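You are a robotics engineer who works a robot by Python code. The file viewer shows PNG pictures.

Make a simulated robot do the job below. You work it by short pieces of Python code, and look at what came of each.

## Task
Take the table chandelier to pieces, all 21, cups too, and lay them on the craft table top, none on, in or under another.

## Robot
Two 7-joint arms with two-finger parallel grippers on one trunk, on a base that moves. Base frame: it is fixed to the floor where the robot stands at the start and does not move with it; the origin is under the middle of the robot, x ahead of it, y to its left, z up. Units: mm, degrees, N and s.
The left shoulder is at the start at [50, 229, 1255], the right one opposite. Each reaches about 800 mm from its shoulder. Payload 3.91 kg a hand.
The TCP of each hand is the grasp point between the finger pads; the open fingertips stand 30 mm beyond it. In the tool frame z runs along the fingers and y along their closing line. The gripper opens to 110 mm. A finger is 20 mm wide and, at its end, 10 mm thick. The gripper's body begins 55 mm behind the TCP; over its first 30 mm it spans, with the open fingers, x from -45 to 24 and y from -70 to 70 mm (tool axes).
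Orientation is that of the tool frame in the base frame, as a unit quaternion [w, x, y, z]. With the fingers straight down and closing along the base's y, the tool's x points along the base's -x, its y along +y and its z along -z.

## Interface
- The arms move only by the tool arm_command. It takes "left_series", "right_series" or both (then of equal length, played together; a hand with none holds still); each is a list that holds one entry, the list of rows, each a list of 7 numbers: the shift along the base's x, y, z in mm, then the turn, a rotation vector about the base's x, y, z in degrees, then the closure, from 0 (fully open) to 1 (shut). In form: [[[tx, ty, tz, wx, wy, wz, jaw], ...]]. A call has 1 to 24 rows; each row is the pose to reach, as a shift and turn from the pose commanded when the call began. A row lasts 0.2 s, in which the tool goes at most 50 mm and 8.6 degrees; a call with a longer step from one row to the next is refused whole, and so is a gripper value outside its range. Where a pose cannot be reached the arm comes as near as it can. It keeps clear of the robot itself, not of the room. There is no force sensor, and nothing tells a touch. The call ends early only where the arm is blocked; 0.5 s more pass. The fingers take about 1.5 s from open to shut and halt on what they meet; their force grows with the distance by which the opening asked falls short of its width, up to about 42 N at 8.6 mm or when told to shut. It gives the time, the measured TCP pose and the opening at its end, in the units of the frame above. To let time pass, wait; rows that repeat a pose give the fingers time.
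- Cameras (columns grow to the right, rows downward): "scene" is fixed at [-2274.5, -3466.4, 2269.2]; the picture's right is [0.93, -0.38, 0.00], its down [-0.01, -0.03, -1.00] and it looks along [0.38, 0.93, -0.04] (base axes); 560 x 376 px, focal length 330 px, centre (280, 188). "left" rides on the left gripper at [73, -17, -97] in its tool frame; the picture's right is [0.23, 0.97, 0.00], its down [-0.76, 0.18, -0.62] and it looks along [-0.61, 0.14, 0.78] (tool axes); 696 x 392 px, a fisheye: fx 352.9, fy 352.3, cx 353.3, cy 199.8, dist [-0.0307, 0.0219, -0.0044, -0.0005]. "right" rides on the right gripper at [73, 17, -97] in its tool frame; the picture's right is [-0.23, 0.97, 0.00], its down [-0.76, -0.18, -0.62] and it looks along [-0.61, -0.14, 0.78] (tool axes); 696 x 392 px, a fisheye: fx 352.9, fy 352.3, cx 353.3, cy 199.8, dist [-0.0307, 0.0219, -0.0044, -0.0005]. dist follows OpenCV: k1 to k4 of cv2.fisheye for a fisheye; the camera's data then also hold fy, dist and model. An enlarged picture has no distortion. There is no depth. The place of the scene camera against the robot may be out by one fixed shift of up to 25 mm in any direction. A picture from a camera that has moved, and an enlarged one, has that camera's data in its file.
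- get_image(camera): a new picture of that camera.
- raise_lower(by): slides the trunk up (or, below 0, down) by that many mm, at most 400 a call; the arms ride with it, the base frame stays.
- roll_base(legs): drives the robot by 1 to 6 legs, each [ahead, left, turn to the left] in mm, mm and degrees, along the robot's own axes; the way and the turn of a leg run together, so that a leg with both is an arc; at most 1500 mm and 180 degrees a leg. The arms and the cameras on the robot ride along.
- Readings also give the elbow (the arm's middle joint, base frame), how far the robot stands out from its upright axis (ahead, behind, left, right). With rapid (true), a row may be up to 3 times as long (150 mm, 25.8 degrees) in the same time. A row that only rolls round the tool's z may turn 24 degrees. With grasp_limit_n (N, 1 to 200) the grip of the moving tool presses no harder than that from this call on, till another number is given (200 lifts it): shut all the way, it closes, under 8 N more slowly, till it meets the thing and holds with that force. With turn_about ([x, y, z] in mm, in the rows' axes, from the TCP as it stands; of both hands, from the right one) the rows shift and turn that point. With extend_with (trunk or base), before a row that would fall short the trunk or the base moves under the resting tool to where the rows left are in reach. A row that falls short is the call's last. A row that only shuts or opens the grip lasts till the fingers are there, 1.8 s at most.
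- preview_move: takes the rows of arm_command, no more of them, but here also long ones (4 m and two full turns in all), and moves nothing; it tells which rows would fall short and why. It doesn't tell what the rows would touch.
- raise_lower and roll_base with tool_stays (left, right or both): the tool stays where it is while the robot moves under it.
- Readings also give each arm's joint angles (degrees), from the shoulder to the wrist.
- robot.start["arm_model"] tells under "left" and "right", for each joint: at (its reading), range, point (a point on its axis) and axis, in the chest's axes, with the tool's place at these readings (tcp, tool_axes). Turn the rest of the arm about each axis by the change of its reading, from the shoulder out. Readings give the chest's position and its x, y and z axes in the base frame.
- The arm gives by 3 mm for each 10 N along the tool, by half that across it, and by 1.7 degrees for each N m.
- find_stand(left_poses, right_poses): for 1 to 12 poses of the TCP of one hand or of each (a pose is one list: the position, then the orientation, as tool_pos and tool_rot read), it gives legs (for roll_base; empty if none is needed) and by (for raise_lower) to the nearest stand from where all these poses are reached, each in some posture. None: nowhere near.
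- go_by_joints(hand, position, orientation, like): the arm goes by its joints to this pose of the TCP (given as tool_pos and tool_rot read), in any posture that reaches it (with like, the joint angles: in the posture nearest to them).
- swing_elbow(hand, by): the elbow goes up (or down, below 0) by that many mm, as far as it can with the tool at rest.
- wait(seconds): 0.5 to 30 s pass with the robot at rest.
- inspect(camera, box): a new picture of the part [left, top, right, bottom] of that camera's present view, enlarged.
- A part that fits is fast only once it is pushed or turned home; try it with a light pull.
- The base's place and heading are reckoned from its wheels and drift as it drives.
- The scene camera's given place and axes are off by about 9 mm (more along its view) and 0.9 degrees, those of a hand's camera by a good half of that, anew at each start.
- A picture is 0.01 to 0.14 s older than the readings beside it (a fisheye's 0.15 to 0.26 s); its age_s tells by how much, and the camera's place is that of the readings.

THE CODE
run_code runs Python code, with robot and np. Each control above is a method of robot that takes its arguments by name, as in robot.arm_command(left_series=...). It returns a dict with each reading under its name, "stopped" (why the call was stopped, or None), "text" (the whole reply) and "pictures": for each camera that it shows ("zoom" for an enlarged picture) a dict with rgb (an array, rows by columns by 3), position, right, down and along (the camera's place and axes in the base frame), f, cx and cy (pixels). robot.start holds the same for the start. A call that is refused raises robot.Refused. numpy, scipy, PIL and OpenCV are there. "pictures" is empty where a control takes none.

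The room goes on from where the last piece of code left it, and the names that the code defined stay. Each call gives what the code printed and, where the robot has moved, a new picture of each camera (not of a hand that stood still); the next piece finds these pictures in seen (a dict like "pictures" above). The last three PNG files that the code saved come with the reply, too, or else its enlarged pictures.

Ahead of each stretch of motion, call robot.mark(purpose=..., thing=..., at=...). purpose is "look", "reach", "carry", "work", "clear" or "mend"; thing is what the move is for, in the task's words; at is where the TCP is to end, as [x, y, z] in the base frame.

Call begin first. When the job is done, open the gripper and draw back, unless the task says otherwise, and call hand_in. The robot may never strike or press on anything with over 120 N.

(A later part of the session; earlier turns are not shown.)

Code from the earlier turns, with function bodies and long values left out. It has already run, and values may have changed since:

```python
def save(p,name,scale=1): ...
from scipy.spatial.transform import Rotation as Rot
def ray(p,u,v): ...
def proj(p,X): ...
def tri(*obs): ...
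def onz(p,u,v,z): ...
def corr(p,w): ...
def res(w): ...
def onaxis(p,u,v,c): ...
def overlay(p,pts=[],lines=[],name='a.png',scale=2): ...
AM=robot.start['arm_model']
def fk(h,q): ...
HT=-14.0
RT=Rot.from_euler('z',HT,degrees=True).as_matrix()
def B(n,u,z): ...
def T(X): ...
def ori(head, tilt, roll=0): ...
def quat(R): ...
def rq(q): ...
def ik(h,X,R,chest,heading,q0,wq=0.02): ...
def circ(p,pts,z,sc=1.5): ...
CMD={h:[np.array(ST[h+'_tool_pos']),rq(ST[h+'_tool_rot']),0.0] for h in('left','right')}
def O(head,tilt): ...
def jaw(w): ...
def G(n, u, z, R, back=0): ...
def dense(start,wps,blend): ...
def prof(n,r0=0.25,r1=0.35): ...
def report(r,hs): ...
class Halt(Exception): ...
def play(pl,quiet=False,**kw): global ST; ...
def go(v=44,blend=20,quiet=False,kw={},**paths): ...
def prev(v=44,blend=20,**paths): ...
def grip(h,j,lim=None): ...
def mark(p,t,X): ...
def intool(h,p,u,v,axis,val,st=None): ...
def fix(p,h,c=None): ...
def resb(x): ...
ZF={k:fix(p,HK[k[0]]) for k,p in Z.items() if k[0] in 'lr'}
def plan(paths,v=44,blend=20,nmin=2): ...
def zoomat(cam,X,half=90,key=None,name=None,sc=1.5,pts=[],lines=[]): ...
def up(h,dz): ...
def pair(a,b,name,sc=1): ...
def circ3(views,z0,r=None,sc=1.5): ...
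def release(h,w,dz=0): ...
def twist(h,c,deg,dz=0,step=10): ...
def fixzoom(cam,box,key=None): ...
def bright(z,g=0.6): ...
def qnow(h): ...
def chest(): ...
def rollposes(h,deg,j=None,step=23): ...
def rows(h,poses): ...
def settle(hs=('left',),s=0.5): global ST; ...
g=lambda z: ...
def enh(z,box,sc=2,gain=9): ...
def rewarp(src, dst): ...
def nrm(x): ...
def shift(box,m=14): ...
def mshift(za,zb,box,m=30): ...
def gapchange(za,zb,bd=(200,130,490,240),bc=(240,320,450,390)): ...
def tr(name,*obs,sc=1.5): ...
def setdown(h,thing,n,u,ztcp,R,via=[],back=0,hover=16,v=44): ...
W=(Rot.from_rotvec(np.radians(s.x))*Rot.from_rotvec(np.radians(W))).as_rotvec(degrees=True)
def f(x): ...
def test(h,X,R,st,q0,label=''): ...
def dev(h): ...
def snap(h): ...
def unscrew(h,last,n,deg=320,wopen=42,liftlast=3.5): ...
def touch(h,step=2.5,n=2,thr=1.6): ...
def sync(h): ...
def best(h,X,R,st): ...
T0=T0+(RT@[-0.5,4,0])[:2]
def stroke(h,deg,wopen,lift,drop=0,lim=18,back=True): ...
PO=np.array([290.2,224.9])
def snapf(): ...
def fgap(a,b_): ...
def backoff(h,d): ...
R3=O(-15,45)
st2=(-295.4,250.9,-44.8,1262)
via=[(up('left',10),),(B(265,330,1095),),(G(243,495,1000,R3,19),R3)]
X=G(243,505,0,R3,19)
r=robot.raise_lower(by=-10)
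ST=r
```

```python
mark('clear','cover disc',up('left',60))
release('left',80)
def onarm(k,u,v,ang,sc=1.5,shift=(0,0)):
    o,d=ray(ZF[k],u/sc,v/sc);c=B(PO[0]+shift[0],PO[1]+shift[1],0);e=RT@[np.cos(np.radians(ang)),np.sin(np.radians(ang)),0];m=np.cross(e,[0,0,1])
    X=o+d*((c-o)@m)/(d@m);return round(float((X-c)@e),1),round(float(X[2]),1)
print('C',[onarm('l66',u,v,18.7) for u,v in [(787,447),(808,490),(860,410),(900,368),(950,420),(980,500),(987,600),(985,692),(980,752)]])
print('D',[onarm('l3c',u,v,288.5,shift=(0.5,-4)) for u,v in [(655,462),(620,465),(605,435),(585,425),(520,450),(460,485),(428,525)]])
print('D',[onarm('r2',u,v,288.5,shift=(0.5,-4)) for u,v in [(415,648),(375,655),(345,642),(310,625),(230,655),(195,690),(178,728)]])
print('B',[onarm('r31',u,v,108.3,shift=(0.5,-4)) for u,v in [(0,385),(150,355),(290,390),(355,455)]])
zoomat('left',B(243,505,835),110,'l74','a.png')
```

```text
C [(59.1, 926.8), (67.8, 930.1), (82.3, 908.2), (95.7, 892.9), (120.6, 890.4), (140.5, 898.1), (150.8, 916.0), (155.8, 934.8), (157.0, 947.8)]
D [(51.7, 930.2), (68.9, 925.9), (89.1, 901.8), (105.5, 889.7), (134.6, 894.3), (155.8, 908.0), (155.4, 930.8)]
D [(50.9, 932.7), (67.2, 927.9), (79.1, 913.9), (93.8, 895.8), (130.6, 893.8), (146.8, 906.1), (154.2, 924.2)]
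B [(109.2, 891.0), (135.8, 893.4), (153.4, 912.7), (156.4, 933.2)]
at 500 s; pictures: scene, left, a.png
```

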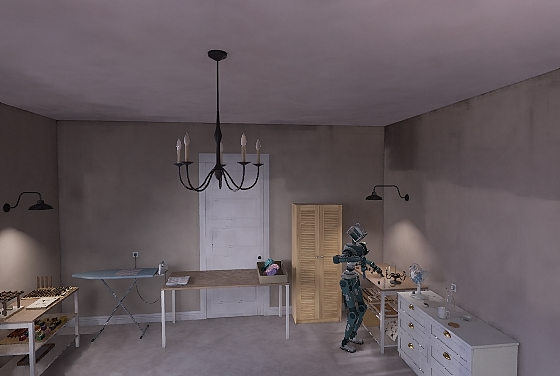

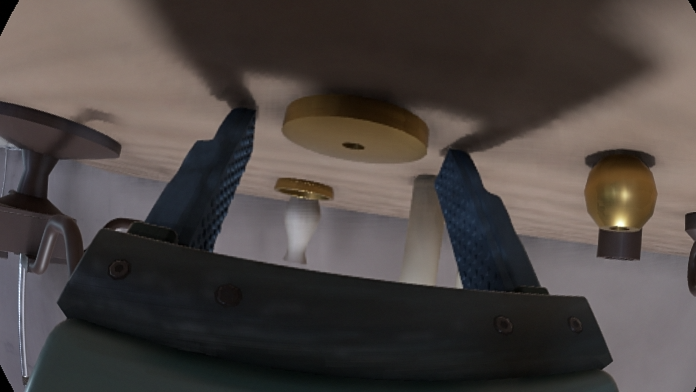

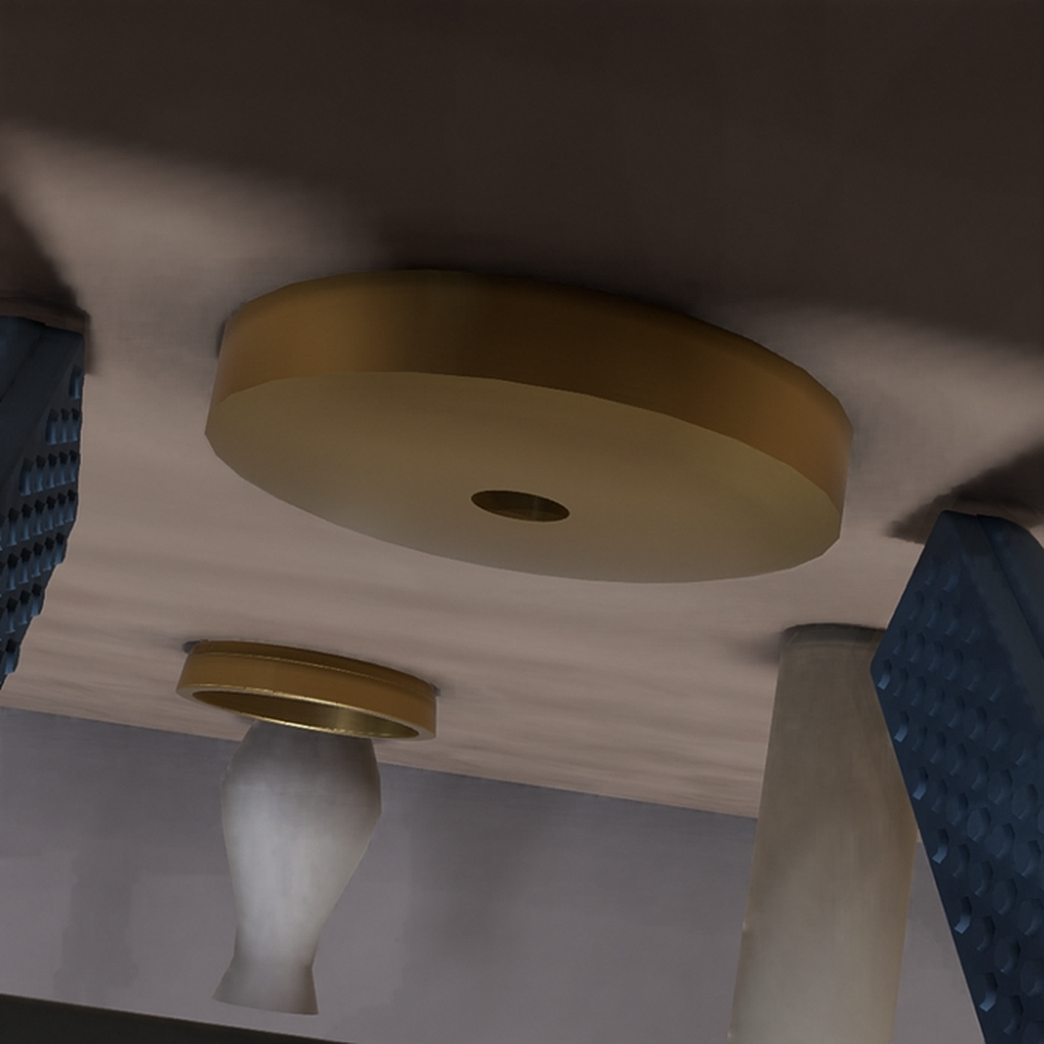

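```python
print(T0,HT,RT,W if 'W' in globals() else None)
p=robot.get_image(camera='left')['pictures']['left']
from PIL import Image
Image.fromarray(p['rgb']).resize((1392,784)).save('a.png')
z=robot.inspect(camera='scene',box=[350,235,440,300])['pictures']['zoom']
Image.fromarray(z['rgb']).resize((z['rgb'].shape[1]*2,z['rgb'].shape[0]*2)).save('b.png')
p=robot.get_image(camera='right')['pictures']['right']
Image.fromarray(p['rgb']).resize((1392,784)).save('c.png')
```

```text
[ 421.5 -182. ] -14.0 [[ 1.   0.2  0. ]
 [-0.2  1.  -0. ]
 [-0.   0.   1. ]] [-0.2  0.5  0. ]
at 500 s; pictures: a.png, b.png, c.png
```

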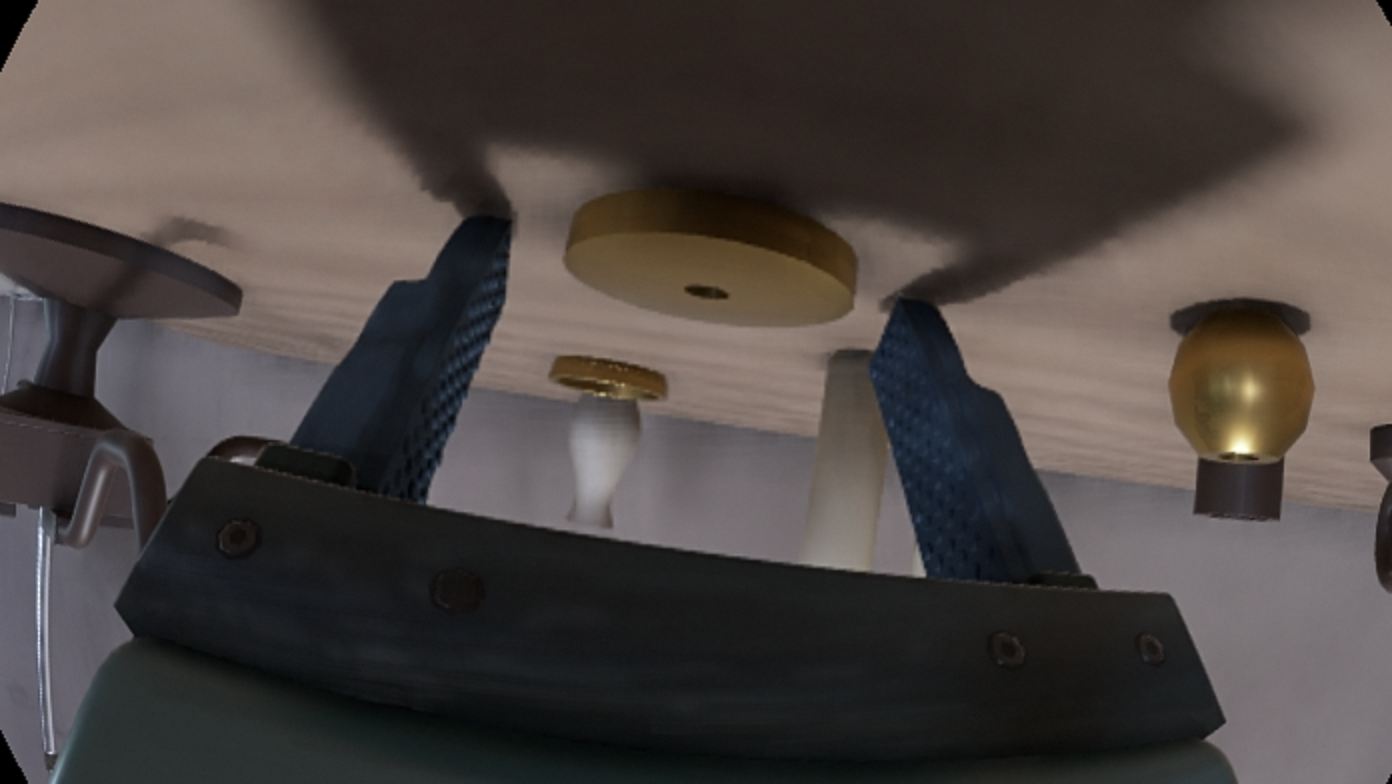

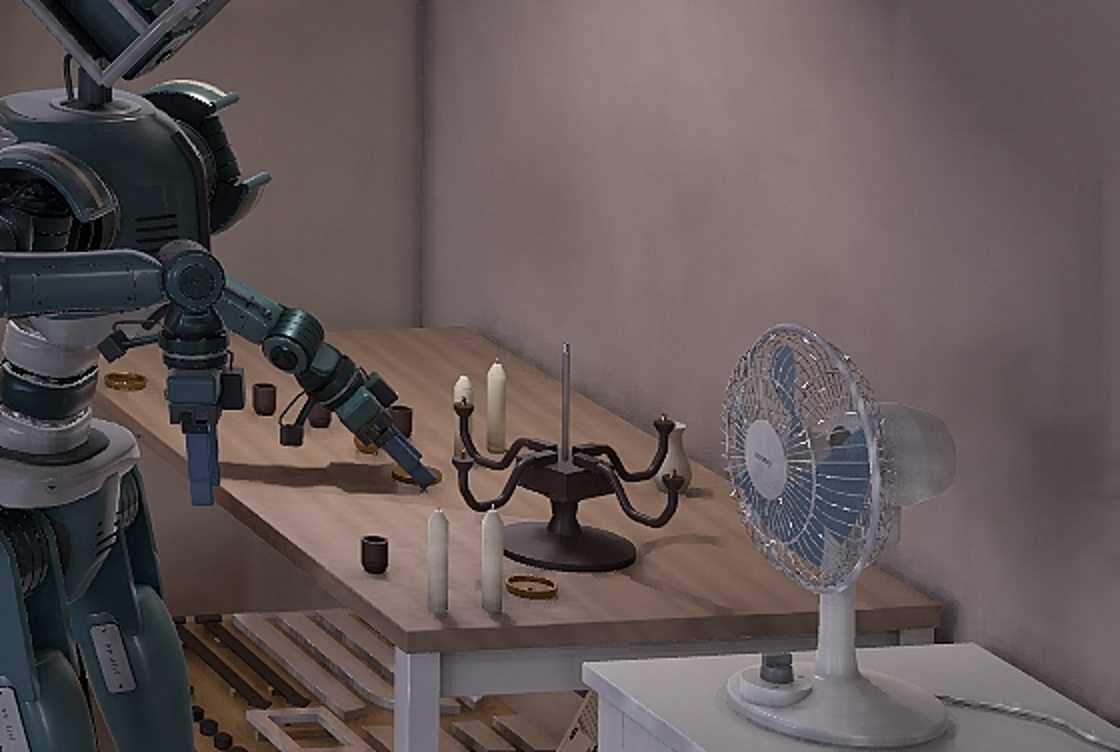

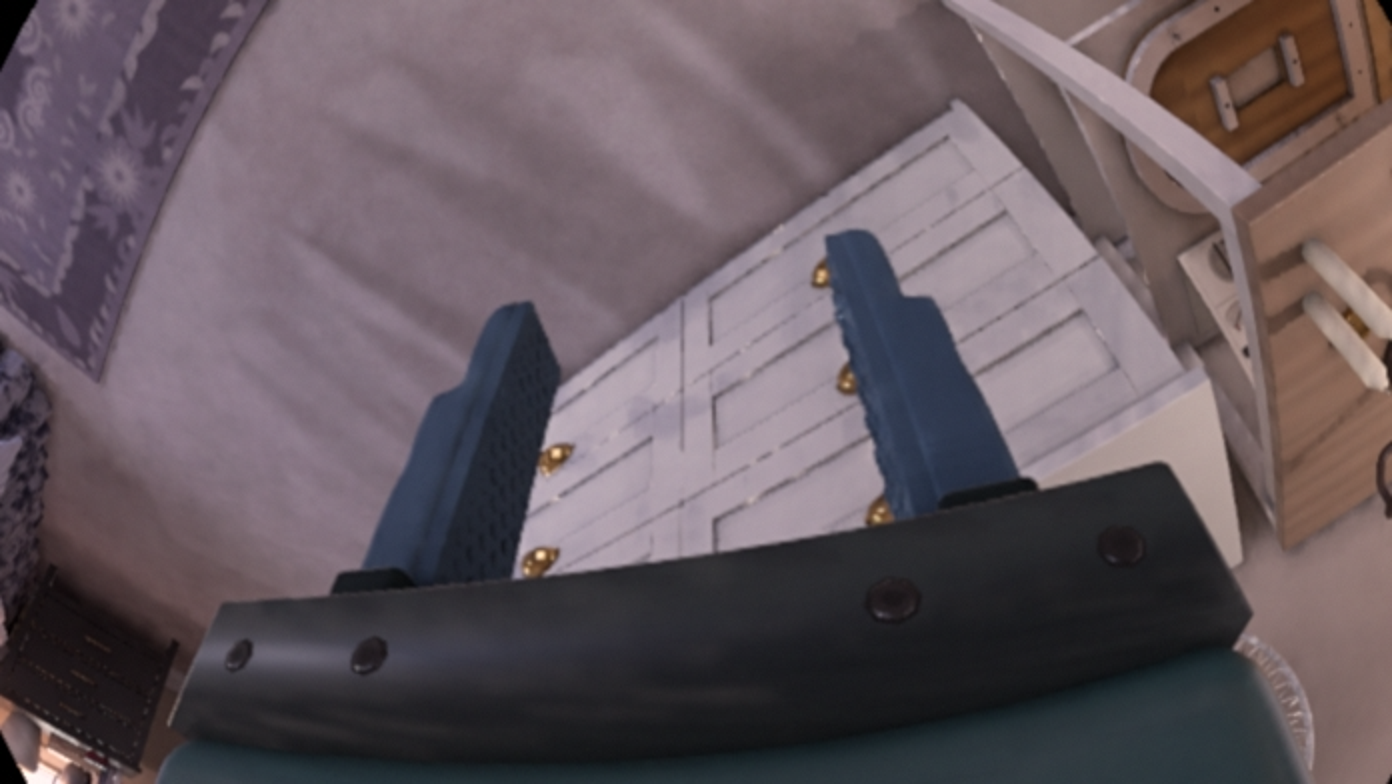

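```python
print(np.array(AM['left']['range']))
st2=(-295.4,250.9,-44.8,1270)
rg=np.array(AM['left']['range'])
def bestq(X,R,st,seeds=([70,30,-80,80,70,-70,40],[30,10,-30,90,0,-50,30],[60,60,-90,110,30,-60,70],[90,100,-110,110,20,0,40])):
    out=[]
    for q0 in seeds:
        q,e,P=ik('left',X,R,B(st[0],st[1],st[3]),HT+st[2],q0)
        m=np.minimum(q-rg[:,0],rg[:,1]-q).min()
        if e<0.5: out.append((round(m),q.round(0),T(P[3]).round(0)))
    return max(out,key=lambda x:x[0]) if out else None
for (n,u) in [(110,330),(110,450),(110,600),(180,450),(480,300),(480,150)]:
    print('at',n,u)
    for hd in (-150,-120,-90,-60,-30,0,30):
        b=bestq(B(n,u,850),O(hd,-28),st2)
        print('   ',hd,b)
```

```text
[[ -66.  170.]
 [ -23.  147.]
 [-147.  147.]
 [   2.  144.]
 [-164.  164.]
 [-115.  115.]
 [-172.  172.]]
at 110 330
    -150 (15, array([  66.,   63., -129.,  129.,   28.,  -84.,  -15.]), array([ 188.,  472., 1195.]))
    -120 (21, array([  61.,   62., -116.,  123.,   46.,  -87.,    2.]), array([ 186.,  471., 1186.]))
    -90 (27, array([  57.,   64., -105.,  117.,   62.,  -86.,   17.]), array([ 181.,  482., 1183.]))
    -60 (33, array([ 54.,  68., -98., 111.,  75., -81.,  32.]), array([ 175.,  500., 1187.]))
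    -30 (36, array([ 51.,  73., -95., 108.,  87., -72.,  48.]), array([ 166.,  525., 1199.]))
    0 (37, array([ 48.,  79., -95., 107.,  97., -59.,  63.]), array([ 154.,  551., 1217.]))
    30 (34, array([ 47.,  85., -99., 110., 104., -41.,  81.]), array([ 140.,  574., 1237.]))
at 110 450
    -150 (12, array([  40.,   87., -115.,  132.,    8.,  -72.,  -22.]), array([ 130.,  586., 1238.]))
    -120 (15, array([  46.,   84., -111.,  129.,   31.,  -76.,   -5.]), array([ 140.,  573., 1229.]))
    -90 (21, array([  48.,   84., -106.,  123.,   51.,  -75.,   10.]), array([ 142.,  571., 1231.]))
    -60 (28, array([  48.,   86., -102.,  116.,   70.,  -70.,   22.]), array([ 139.,  576., 1238.]))
    -30 (34, array([  48.,   89., -102.,  110.,   87.,  -62.,   33.]), array([ 131.,  587., 1251.]))
    0 (37, array([  48.,   93., -105.,  107.,  103.,  -52.,   43.]), array([ 119.,  600., 1265.]))
    30 (37, array([ 14.,  97., -80., 106., 127., -35.,  48.]), array([ 119.,  599., 1291.]))
at 110 600
    -150 (23, array([  23.,  101., -117.,  121.,  -16.,  -49.,   -6.]), array([ 101.,  614., 1305.]))
    -120 (23, array([  29.,  101., -113.,  121.,   14.,  -51.,   -3.]), array([ 100.,  615., 1302.]))
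    -90 (27, array([  35.,  101., -110.,  117.,   43.,  -51.,    0.]), array([  98.,  617., 1299.]))
    -60 (35, array([  41.,  101., -110.,  109.,   70.,  -51.,    4.]), array([  96.,  619., 1297.]))
    -30 (43, array([  9., 100., -83., 101., 101., -43.,   6.]), array([ 116.,  600., 1307.]))
    0 (36, array([ 19., 101., -95.,  93., 128., -43.,   6.]), array([ 109.,  607., 1304.]))
    30 (12, array([  34.,  102., -114.,   88.,  152.,  -43.,    9.]), array([  95.,  619., 1303.]))
at 180 450
    -150 (20, array([  43.,   90., -107.,  124.,   18.,  -63.,  -34.]), array([ 126.,  592., 1252.]))
    -120 (25, array([  49.,   86., -106.,  119.,   39.,  -71.,  -18.]), array([ 138.,  577., 1239.]))
    -90 (32, array([  51.,   84., -102.,  112.,   59.,  -74.,   -4.]), array([ 145.,  568., 1233.]))
    -60 (41, array([ 51.,  84., -99., 103.,  77., -73.,  10.]), array([ 146.,  567., 1233.]))
    -30 (46, array([ 50.,  85., -98.,  96.,  94., -69.,  22.]), array([ 141.,  573., 1239.]))
    0 (52, array([  2.,  88., -51.,  92., 109., -62.,  35.]), array([ 129.,  588., 1245.]))
    30 (38, array([  50.,   93., -105.,   92.,  126.,  -49.,   46.]), array([ 120.,  599., 1264.]))
at 480 300
    -150 (46, array([ 63.,  51., -96.,  48.,  62., -54., -90.]), array([ 195.,  408., 1172.]))
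    -120 (12, array([ 63.,  33., -89.,  14.,  67., -65., -83.]), array([ 179.,  315., 1145.]))
    -90 None
    -60 None
    -30 None
    0 None
    30 None
at 480 150
    -150 None
    -120 None
    -90 None
    -60 None
    -30 None
    0 None
    30 None
at 500 s; pictures: none, as the robot has not moved
```

```python
st2=(-295.4,250.9,-44.8,1254)
PA=(140.5,176.5);PB=(240.3,375);PC=(440.5,276);PD=(340.3,75.4)
q=qnow('left')
for hd in (18,5,-5):
    R=O(hd,58)
    for bk in (85,21):
        test('left',G(*PB,921,R,bk),R,st2,q,'B %d %d cur'%(hd,bk))
        print('      best',bestq(G(*PB,921,R,bk),R,st2))
R=O(5,58)
prev(left=[(B(222,505,895),O(-15,45),jaw(60)),(G(*PB,921,R,85),R,jaw(44))])
```

```text
B 18 85 cur    [  86.   67. -145.  142.   14. -113.  156.] err 3.1 margin 2 (j6) elb [ 192.  486. 1229.]
      best None
B 18 21 cur    [  78.   76. -136.  132.    6. -101.  146.] err 0.0 margin 11 (j3) elb [ 170.  531. 1222.]
      best (12, array([  43.,   80.,  -97.,  132.,    1., -101.,  137.]), array([ 148.,  558., 1198.]))
B 5 85 cur     [  66.   81. -132.  142.  -13. -104.  139.] err 18.1 margin 2 (j4) elb [ 153.  557. 1216.]
      best None
B 5 21 cur     [ 121.  145. -145.  139.    5.  -57.   67.] err 71.3 margin 2 (j3) elb [-111.  654. 1112.]
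      best (10, array([  43.,   86., -103.,  134.,  -12.,  -89.,  134.]), array([ 135.,  581., 1223.]))
B -5 85 cur    [  73.   93. -145.  142.  -30.  -88.  132.] err 18.7 margin 2 (j4) elb [ 112.  606. 1240.]
      best None
B -5 21 cur    [ 118.  145. -145.  137.    5.  -47.   62.] err 54.7 margin 2 (j3) elb [-116.  659. 1123.]
      best (10, array([  44.,   92., -108.,  134.,  -22.,  -79.,  132.]), array([ 122.,  597., 1243.]))
7 left hand would fall short: row 4, 5, 6, 7 (row 4: joint 2, 3 at its end (1 is at the shoulder); short by 26.0 mm and 4.0 degrees; the last pose is in reach with the trunk moved by -400.0 mm; with extend_with the robot looks for a place from which the rows are in reach)
at 500 s; pictures: scene
```

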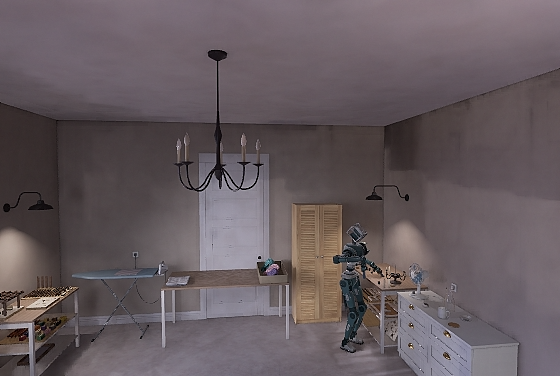

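```python
seeds=([70,30,-80,80,70,-70,40],[45,80,-100,120,0,-90,130],[60,60,-90,110,-30,-60,70])
def mm(X,R,st):
    b=bestq(X,R,st,seeds);return b
for st in [(-295,251,-45,1254),(-295,251,-20,1254),(-295,251,0,1254),(-380,251,-45,1254)]:
    print(st)
    for nm,P,hd in [('A',PA,-72),('A',PA,-55),('B',PB,18),('B',PB,0),('C',PC,-72),('C',PC,-55),('D',PD,18),('D',PD,0)]:
        R=O(hd,58)
        a=mm(G(*P,921,R,20),R,st);b=mm(G(*P,921,R,70),R,st)
        print('  ',nm,hd,a,'|',b[0] if b else None)
```

```text
(-295, 251, -45, 1254)
   A -72 (13, array([ 40.,  85., -96., 131., -43., -29., 107.]), array([ 139.,  576., 1218.])) | 7
   A -55 (8, array([ 37.,  78., -96., 136., -33., -54., 103.]), array([ 148.,  556., 1187.])) | None
   B 18 (12, array([  43.,   80.,  -97.,  132.,    1., -101.,  137.]), array([ 149.,  558., 1199.])) | 3
   B 0 (10, array([  43.,   89., -106.,  134.,  -17.,  -84.,  133.]), array([ 130.,  588., 1233.])) | None
   C -72 (63, array([ 48.,  79., -83.,  65.,  -0.,  36.,  73.]), array([ 158.,  546., 1201.])) | 59
   C -55 (63, array([ 29.,  83., -64.,  81.,  13.,  12.,  68.]), array([ 143.,  568., 1208.])) | 55
   D 18 (16, array([ 62.,  31., -88.,  78.,  17., -99., 117.]), array([ 176.,  306., 1126.])) | 7
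   D 0 (28, array([ 62.,  41., -92.,  91.,  11., -87., 111.]), array([ 190.,  356., 1138.])) | 18
(-295, 251, -20, 1254)
   A -72 (27, array([ 38.,  54., -75., 117.,  29., -23.,  27.]), array([  31.,  633., 1103.])) | 19
   A -55 (22, array([ 30.,  49., -70., 122.,  -0., -41.,  55.]), array([  13.,  620., 1070.])) | 12
   B 18 (18, array([ 39.,  50., -77., 117.,  -6., -97., 105.]), array([  38.,  613., 1091.])) | 8
   B 0 (22, array([ 43.,  61., -85., 122.,  -9., -78., 103.]), array([  28.,  656., 1133.])) | 11
   C -72 (30, array([ 54.,  28., -37.,  32., 105., -58., -83.]), array([  98.,  496., 1103.])) | 44
   C -55 (55, array([ 45.,  37., -44.,  57.,  95., -35., -51.]), array([  70.,  548., 1083.])) | 68
   D 18 (12, array([  69.,  -11., -102.,   37.,   23.,  -79.,  108.]), array([  65.,  280., 1142.])) | 15
   D 0 (27, array([ 66.,   4., -94.,  61.,  10., -73.,  99.]), array([  96.,  354., 1124.])) | 30
(-295, 251, 0, 1254)
   A -72 (43, array([ 58.,  31., -93., 101.,  53., -20.,   7.]), array([ -10.,  621., 1108.])) | 34
   A -55 (36, array([ 42.,  28., -79., 108.,  17., -37.,  35.]), array([ -52.,  609., 1048.])) | 26
   B 18 (27, array([ 44.,  26., -77., 101.,  -9., -88.,  90.]), array([ -41.,  598., 1052.])) | 17
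   B 0 (37, array([ 48.,  37., -82., 107.,  -6., -70.,  86.]), array([ -50.,  649., 1081.])) | 25
   C -72 None | None
   C -55 None | 34
   D 18 None | None
   D 0 None | None
(-380, 251, -45, 1254)
   A -72 (26, array([-29.,  71.,  -6., 118.,  39., -10.,  19.]), array([   2.,  607., 1155.])) | 20
   A -55 (19, array([ 40.,  82., -89., 125., -27., -37., 105.]), array([  61.,  565., 1208.])) | 11
   B 18 (24, array([ 48.,  82., -94., 120.,   6., -87., 130.]), array([  64.,  561., 1212.])) | 15
   B 0 (22, array([  50.,   91., -101.,  122.,   -9.,  -69.,  127.]), array([  43.,  590., 1241.])) | 11
   C -72 None | 29
   C -55 (49, array([ 21.,  54.,  -8.,  51., 105., -41., -64.]), array([  53.,  496., 1090.])) | 62
   D 18 (31, array([ 66.,  29., -90.,  60.,  20., -84., 110.]), array([  93.,  290., 1141.])) | 21
   D 0 (42, array([ 65.,  40., -91.,  75.,  14., -73., 105.]), array([ 108.,  348., 1148.])) | 32
at 500 s; pictures: none, as the robot has not moved
```

```python
RC=O(-65,58)
XC=G(*PC,921,RC,20)
pathC=[(B(234,505,900),O(-17,45),jaw(70)),(B(255,488,1005),O(-35,42),jaw(44)),(B(375,385,1010),O(-60,54),jaw(44)),(G(*PC,921,RC,80),RC,jaw(44))]
r=prev(left=pathC)
q=qnow('left')
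for i,p in enumerate(plan({'left':pathC})['left']):
    q=test('left',p[0],p[1],st2,q,str(T(p[0]).round(0)))
```

```text
12 every row is in reach
[232. 507. 862.] [ 112.  145. -145.  114.   21.  -22.   42.] err 2.2 margin 2 (j2) elb [-125.  669. 1147.]
[234. 505. 889.] [ 107.  144. -141.  118.   24.  -23.   42.] err 0.0 margin 3 (j2) elb [-124.  676. 1168.]
[240. 500. 929.] [  95.  138. -132.  121.   32.  -20.   41.] err 0.0 margin 9 (j2) elb [ -99.  687. 1223.]
[248. 493. 971.] [  73.  132. -116.  123.   43.  -11.   39.] err 0.0 margin 15 (j2) elb [ -60.  683. 1301.]
[ 263.  481. 1004.] [  80.  134. -110.  121.   88.  -20.   -9.] err 0.0 margin 13 (j2) elb [ -74.  686. 1284.]
[ 295.  453. 1007.] [  89.  129. -112.  115.   99.  -24.  -24.] err 0.0 margin 18 (j2) elb [ -47.  684. 1251.]
[ 329.  425. 1008.] [  99.  123. -117.  108.  109.  -29.  -38.] err 0.0 margin 24 (j2) elb [ -14.  675. 1221.]
[ 362.  396. 1009.] [ 110.  116. -124.   99.  118.  -33.  -51.] err 0.0 margin 23 (j3) elb [  23.  659. 1200.]
[385. 371. 997.] [ 122.  111. -136.   91.  127.  -33.  -62.] err 0.0 margin 11 (j3) elb [  54.  641. 1188.]
[399. 354. 979.] [ 122.  103. -145.   86.  149.  -29.  -80.] err 0.0 margin 2 (j3) elb [  87.  623. 1209.]
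[408. 342. 968.] [ 116.   98. -145.   84.  162.  -26.  -89.] err 8.6 margin 2 (j3) elb [ 105.  611. 1226.]
[412. 337. 963.] [ 116.   97. -145.   84.  162.  -26.  -89.] err 15.1 margin 2 (j5) elb [ 108.  608. 1228.]
at 500 s; pictures: scene
```

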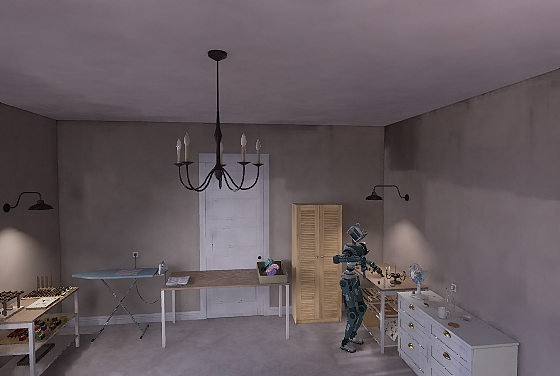

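```python
path=[(B(234,505,900),O(-15,45),jaw(70)),(B(240,490,985),O(-12,42),jaw(44))]
r=prev(left=path)
if 'every row' in r['text']:
    mark('clear','cover disc',path[-1][0])
    go(left=path)
    mark('reach','arm',path[-1][0])
    ST=robot.roll_base(legs=[[0,0,23]],tool_stays='left');print(ST['text'])
    sync('left');sync('right');settle(('left','right'))
    print(T([*ST['robot x, y, heading'][:2],0]),ST['robot x, y, heading'][2]-HT,ST['chest position'])
```

```text
5 every row is in reach
left T [239.8 490.1 985.5] dev [-0.2  0.1  0.5] [ 0.1  0.1 -0.5] w 51.3 q [  83.  137. -118.  132.   30.  -31.   60.] elb [ -92.  685. 1269.] t 501.2
time: 505.1
left_tool_pos: [772.9, 232.5, 985.8]
left_tool_rot: [0.349, 0.214, 0.909, -0.078]
left_width: 44.6
left_joint angles: [91.6, 95.2, -119.3, 125.3, 30.8, -43.3, 68.3]
left_elbow: [543.6, 541.4, 1244.0]
right_tool_pos: [226.3, -361.6, 1088.4]
right_tool_rot: [0.042, 0.167, 0.985, -0.009]
right_width: 60.4
right_joint angles: [78.9, 94.9, -74.4, 130.5, -88.3, 88.2, -161.1]
right_elbow: [-88.3, -333.3, 1263.0]
trunk travel left (down, up): [-476.0, 27.0]
robot x, y, heading: [195.4, 129.1, -36.2]
stands out: [437.0, 295.0, 602.0, 602.0]
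chest position: [194.8, 128.1, 1255.1]
chest axes: [[0.8077, -0.5896, 0.0], [0.5896, 0.8077, 0.0], [0.0, 0.0, 1.0]]
left T [240.5 487.1 985.7] dev [-0.2 -0.1 -0.1] [-0.1 -0.  -0. ] w 44.6 q [  92.   95. -119.  125.   31.  -43.   68.] elb [ -57.  731. 1244.] t 505.6
right T [-145.9 -221.5 1088.3] dev [ 0.   0.  -0.1] [-0.1 -0.1 -0.1] w 60.4 q [  79.   95.  -74.  130.  -88.   88. -161.] elb [-458. -270. 1263.] t 505.6
[-294.6  247.2    0. ] -22.200000000000003 [194.8, 128.1, 1255.1]
at 506 s; pictures: scene, right, left
```

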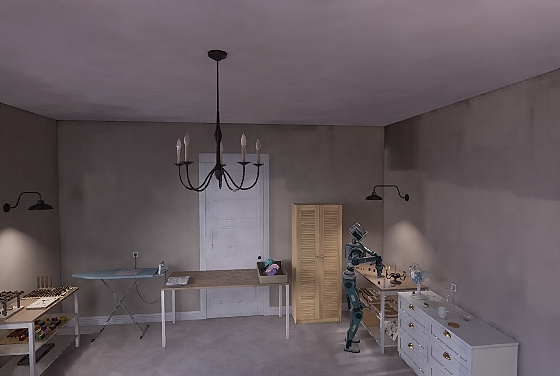

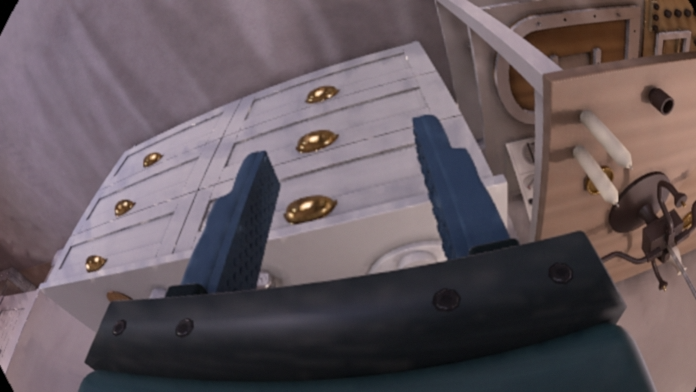

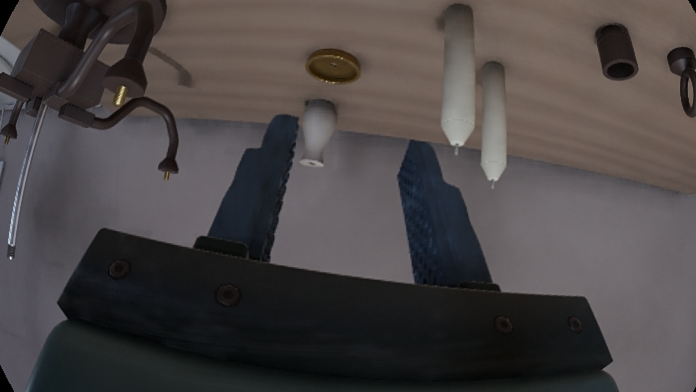

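```python
st3=(-294.6,247.2,-22.2,1255)
zoomat('left',B(*PB,930),95,'b0','a.png',pts=[B(*PB,960),B(*PB,921),B(*PC,960),B(*PO,1061)])
RB=O(10,58)
pathB=[(B(200,430,988),O(0,50)),(G(*PB,921,RB,70),RB,jaw(40))]
r=prev(left=pathB)
q=qnow('left')
for i,p in enumerate(plan({'left':pathB+[(G(*PB,921,RB,18),)]})['left']):
    q=test('left',p[0],p[1],st3,q,str(T(p[0]).round(0)))
```

```text
5 every row is in reach
[233. 476. 986.] [  91.   94. -121.  128.   24.  -48.   77.] err 0.0 margin 16 (j4) elb [ -46.  728. 1245.]
[215. 450. 987.] [  89.   88. -122.  134.   12.  -60.   94.] err 0.0 margin 10 (j4) elb [ -19.  716. 1244.]
[198. 421. 983.] [  84.   77. -122.  137.    5.  -75.  109.] err 0.0 margin 7 (j4) elb [  27.  686. 1235.]
[188. 386. 968.] [  77.   63. -121.  134.    3.  -91.  121.] err 0.0 margin 10 (j4) elb [  78.  633. 1209.]
[195. 367. 950.] [  73.   55. -119.  128.    3.  -97.  125.] err 0.0 margin 16 (j4) elb [  97.  599. 1189.]
[217. 371. 936.] [  73.   55. -119.  123.    3.  -92.  125.] err 0.0 margin 21 (j4) elb [  97.  599. 1189.]
[225. 372. 931.] [  73.   55. -119.  121.    2.  -90.  125.] err 0.0 margin 23 (j4) elb [  97.  599. 1189.]
at 506 s; pictures: scene, a.png
```

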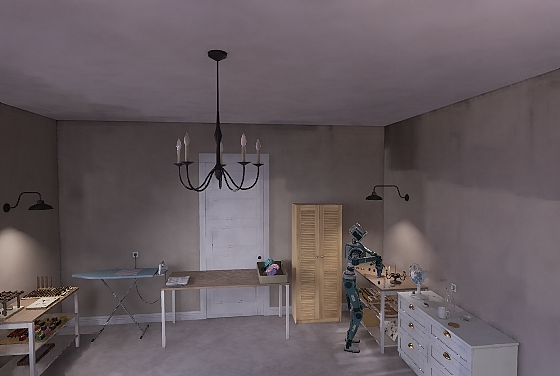

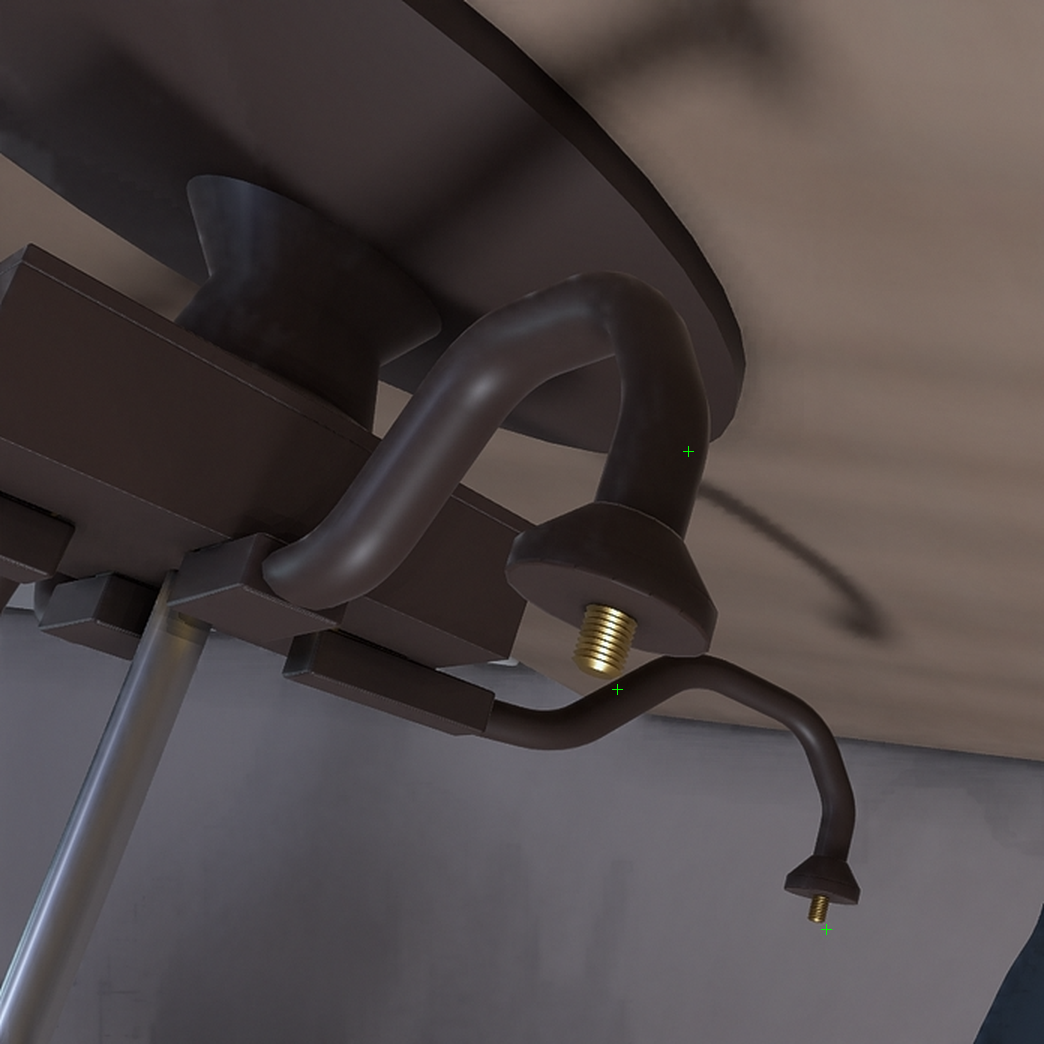

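```python
mark('reach','arm',G(*PB,921,RB,18))
go(left=pathB,quiet=True);settle()
zoomat('left',B(PB[0]+12,PB[1]-40,915),130,'b1','a.png',pts=[B(*PB,960),B(*PB,921),B(*PC,960),B(*PO,1061)])
zoomat('left',B(PB[0],PB[1],925),70,'b2','b.png',pts=[B(*PB,960),B(*PB,921),B(*PC,960),B(*PO,1061)])
```

```text
left T [182.7 364.9 956.7] dev [ 0.8  0.2 -1.4] [-0.1  0.2 -0.2] w 40.2 q [  74.   55. -120.  131.    3.  -99.  126.] elb [  99.  597. 1191.] t 507.6
at 508 s; pictures: scene, left, a.png, b.png
```

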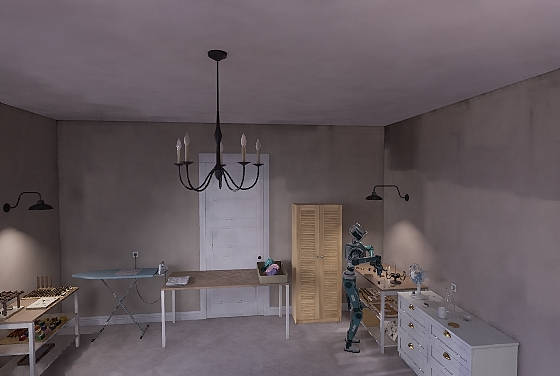

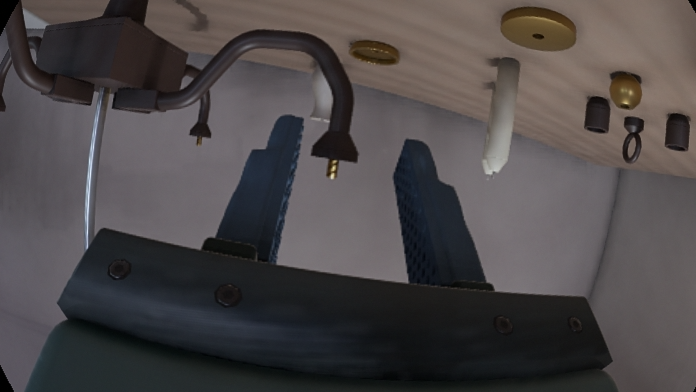

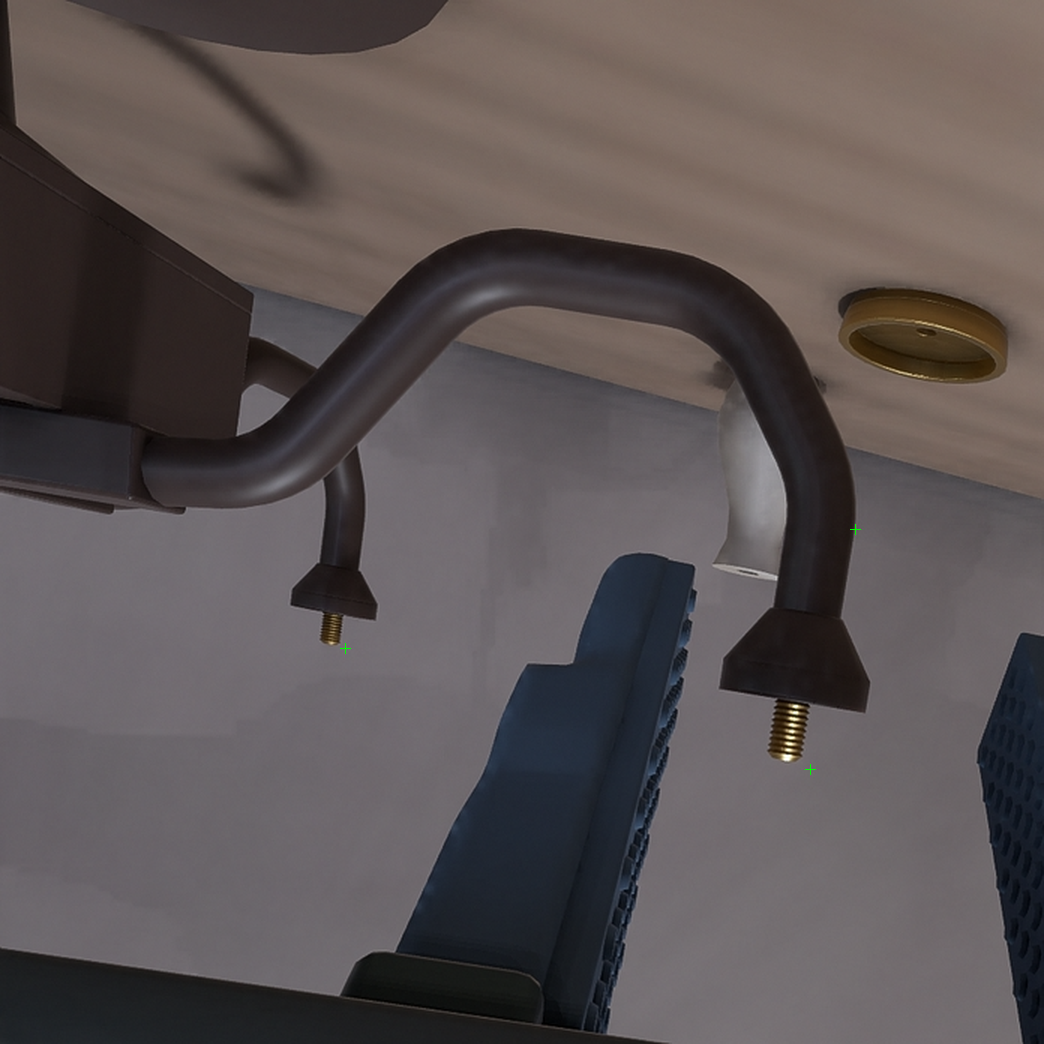

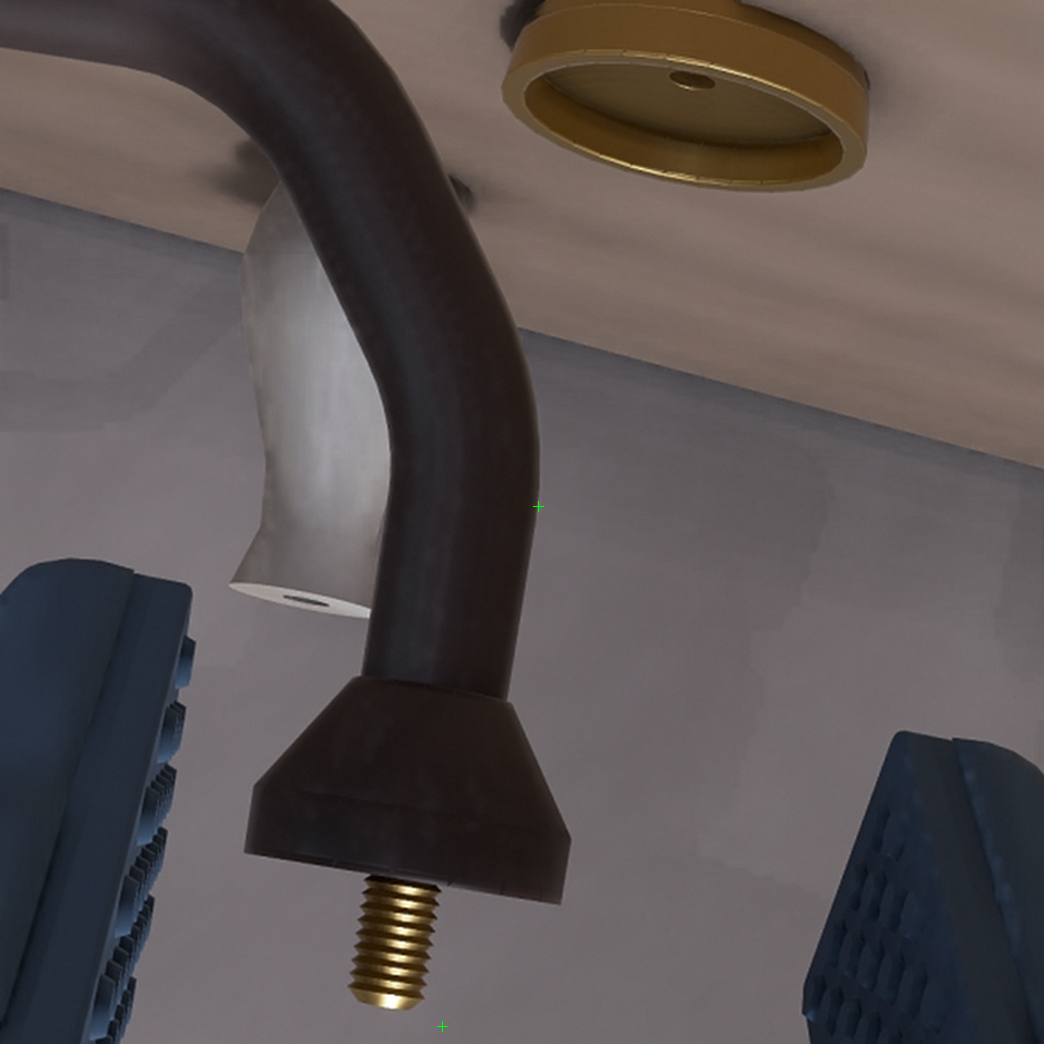

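```python
sB=tr('B stud top',('b0',598,671),('b2',387,1002))
sC=tr('C stud top',('b0',816,921),('b1',329,644))
tr('B collar top',('b0',610,609),('b2',404,877))
sh=(sB[0]-PB[0],sB[1]-PB[1]);print(sh)
for nm,(u,v) in dict(neckin=(362,677),neckout=(508,699),inn1=(378,560),out1=(528,570),inn2=(391,450),out2=(539,440),inn3=(375,375),out3=(517,330),inn4=(320,265),out4=(460,200),colin=(246,850),colout=(560,903),colin2=(254,785),colout2=(570,835)).items():
    print(nm,onarm('b2',u,v,108.3,shift=sh))
for nm,(u,v) in dict(bot=(515,229),bot2=(690,255),bar=(150,470),hubc=(253,293),hubt=(238,432)).items():
    print(nm,onarm('b1',u,v,108.3,shift=sh))
```

```text
B stud top T [240.5 370.7 958.2] [0.7, 0.7]
C stud top T [439.3 271.7 958.6] [0.9, 0.9]
B collar top T [240.  370.2 948.7] [0.8, 0.8]
(np.float64(0.21278910910524473), np.float64(-4.267420502392724))
neckin (151.8, 935.6)
neckout (162.7, 935.2)
inn1 (151.4, 927.0)
out1 (162.4, 925.7)
inn2 (151.0, 919.1)
out2 (161.5, 916.4)
inn3 (148.9, 914.0)
out3 (158.5, 909.0)
inn4 (143.5, 907.1)
out4 (152.7, 900.8)
colin (145.5, 949.7)
colout (169.3, 949.2)
colin2 (145.3, 944.9)
colout2 (169.1, 944.2)
bot (101.7, 885.7)
bot2 (129.4, 884.8)
bar (49.1, 932.4)
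hubc (62.1, 902.4)
hubt (62.5, 924.0)
at 508 s; pictures: none, as the robot has not moved
```

```python
P0=np.array(ST['left_tool_pos']);R0=rq(ST['left_tool_rot']);w=ST['left_width']/2
L=[[P0+R0.apply([x,s*w,z]) for x,z in[(10,-20),(10,30),(-10,30),(-10,-20)]] for s in(1,-1)]
zoomat('left',P0+R0.apply([0,0,25]),95,'b3','a.png',lines=L)
```

```text
at 508 s; pictures: a.png
```

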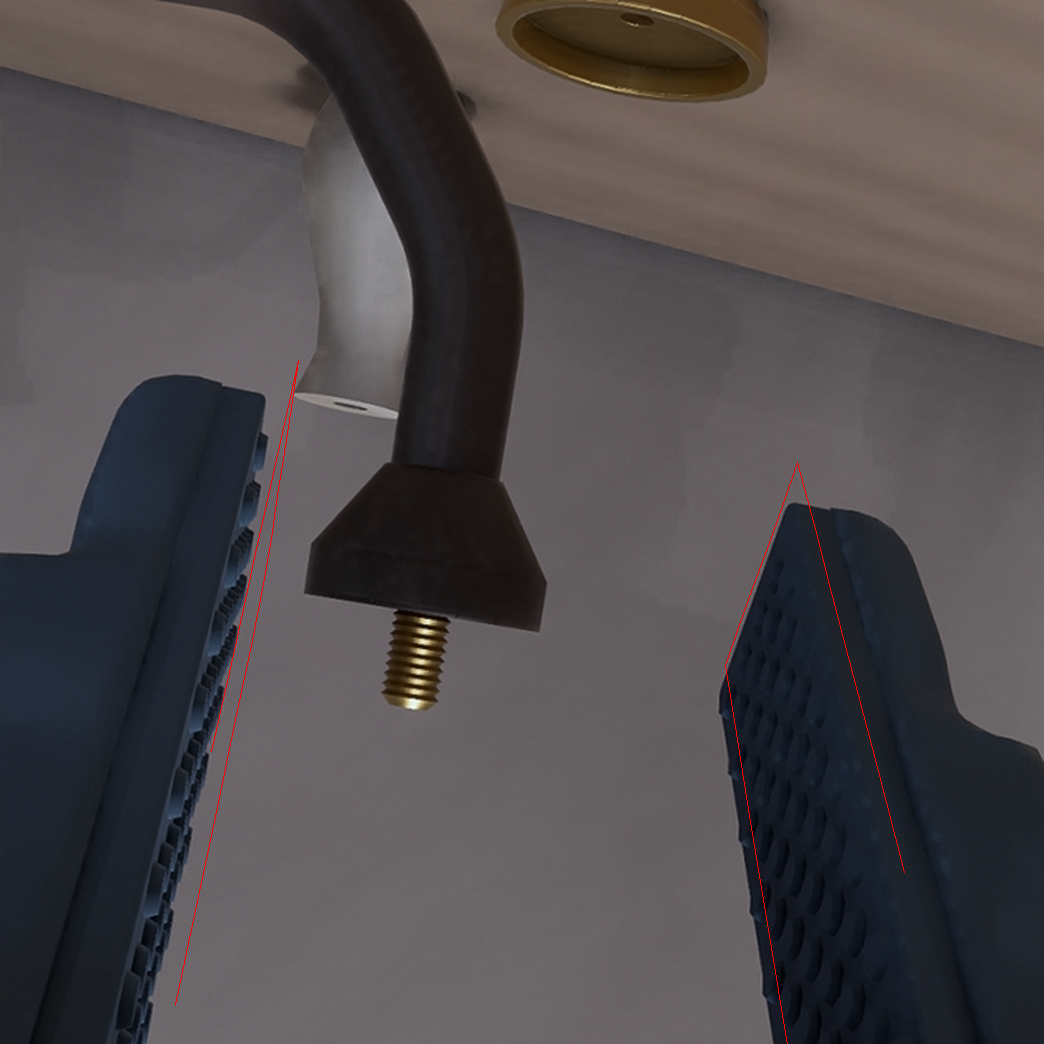

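```python
def evec(a): return RT@np.array([np.cos(np.radians(a)),np.sin(np.radians(a)),0])
def armgrip(S,a,head,tilt=58,roll=7,z=923.5,back=19):
    e=evec(a);R=Rot.from_rotvec(np.cross([0,0,1.],e)*np.radians(roll))*O(head,tilt)
    P=B(S[0],S[1],z)-1.8*e
    return P-R.apply([0,0,back]),R
PB=tuple(sB[:2]);PC=tuple(sC[:2]);PO=(289.6,220.6);PA=(140.7,172.3);PD=(339.5,71.2)
XB,RB=armgrip(PB,108.3,12)
mark('reach','arm',XB)
go(left=[(XB-RB.apply([0,0,25]),RB,jaw(36)),(XB,)],v=25)
grip('left',1.0,14);settle()
zoomat('left',B(*PB,925),110,'b4','a.png')
```

```text
left T [223.5 366.9 933.6] dev [-1.4  0.   0.3] [-0.1  0.  -0.1] w 36.4 q [  71.   56. -118.  122.   -0.  -89.  132.] elb [  93.  605. 1188.] t 508.8
left T [223.  367.1 933.1] dev [-1.9  0.2 -0.2] [ 0.2  0.1 -0.2] w 14.7 q [  71.   56. -118.  122.   -0.  -89.  131.] elb [  94.  601. 1184.] t 510.6
left T [222.9 367.  933.2] dev [-2.   0.2 -0.1] [0.2 0.3 0.1] w 14.3 q [  71.   56. -118.  122.    0.  -89.  131.] elb [  98.  604. 1185.] t 511.1
at 511 s; pictures: scene, left, a.png
```

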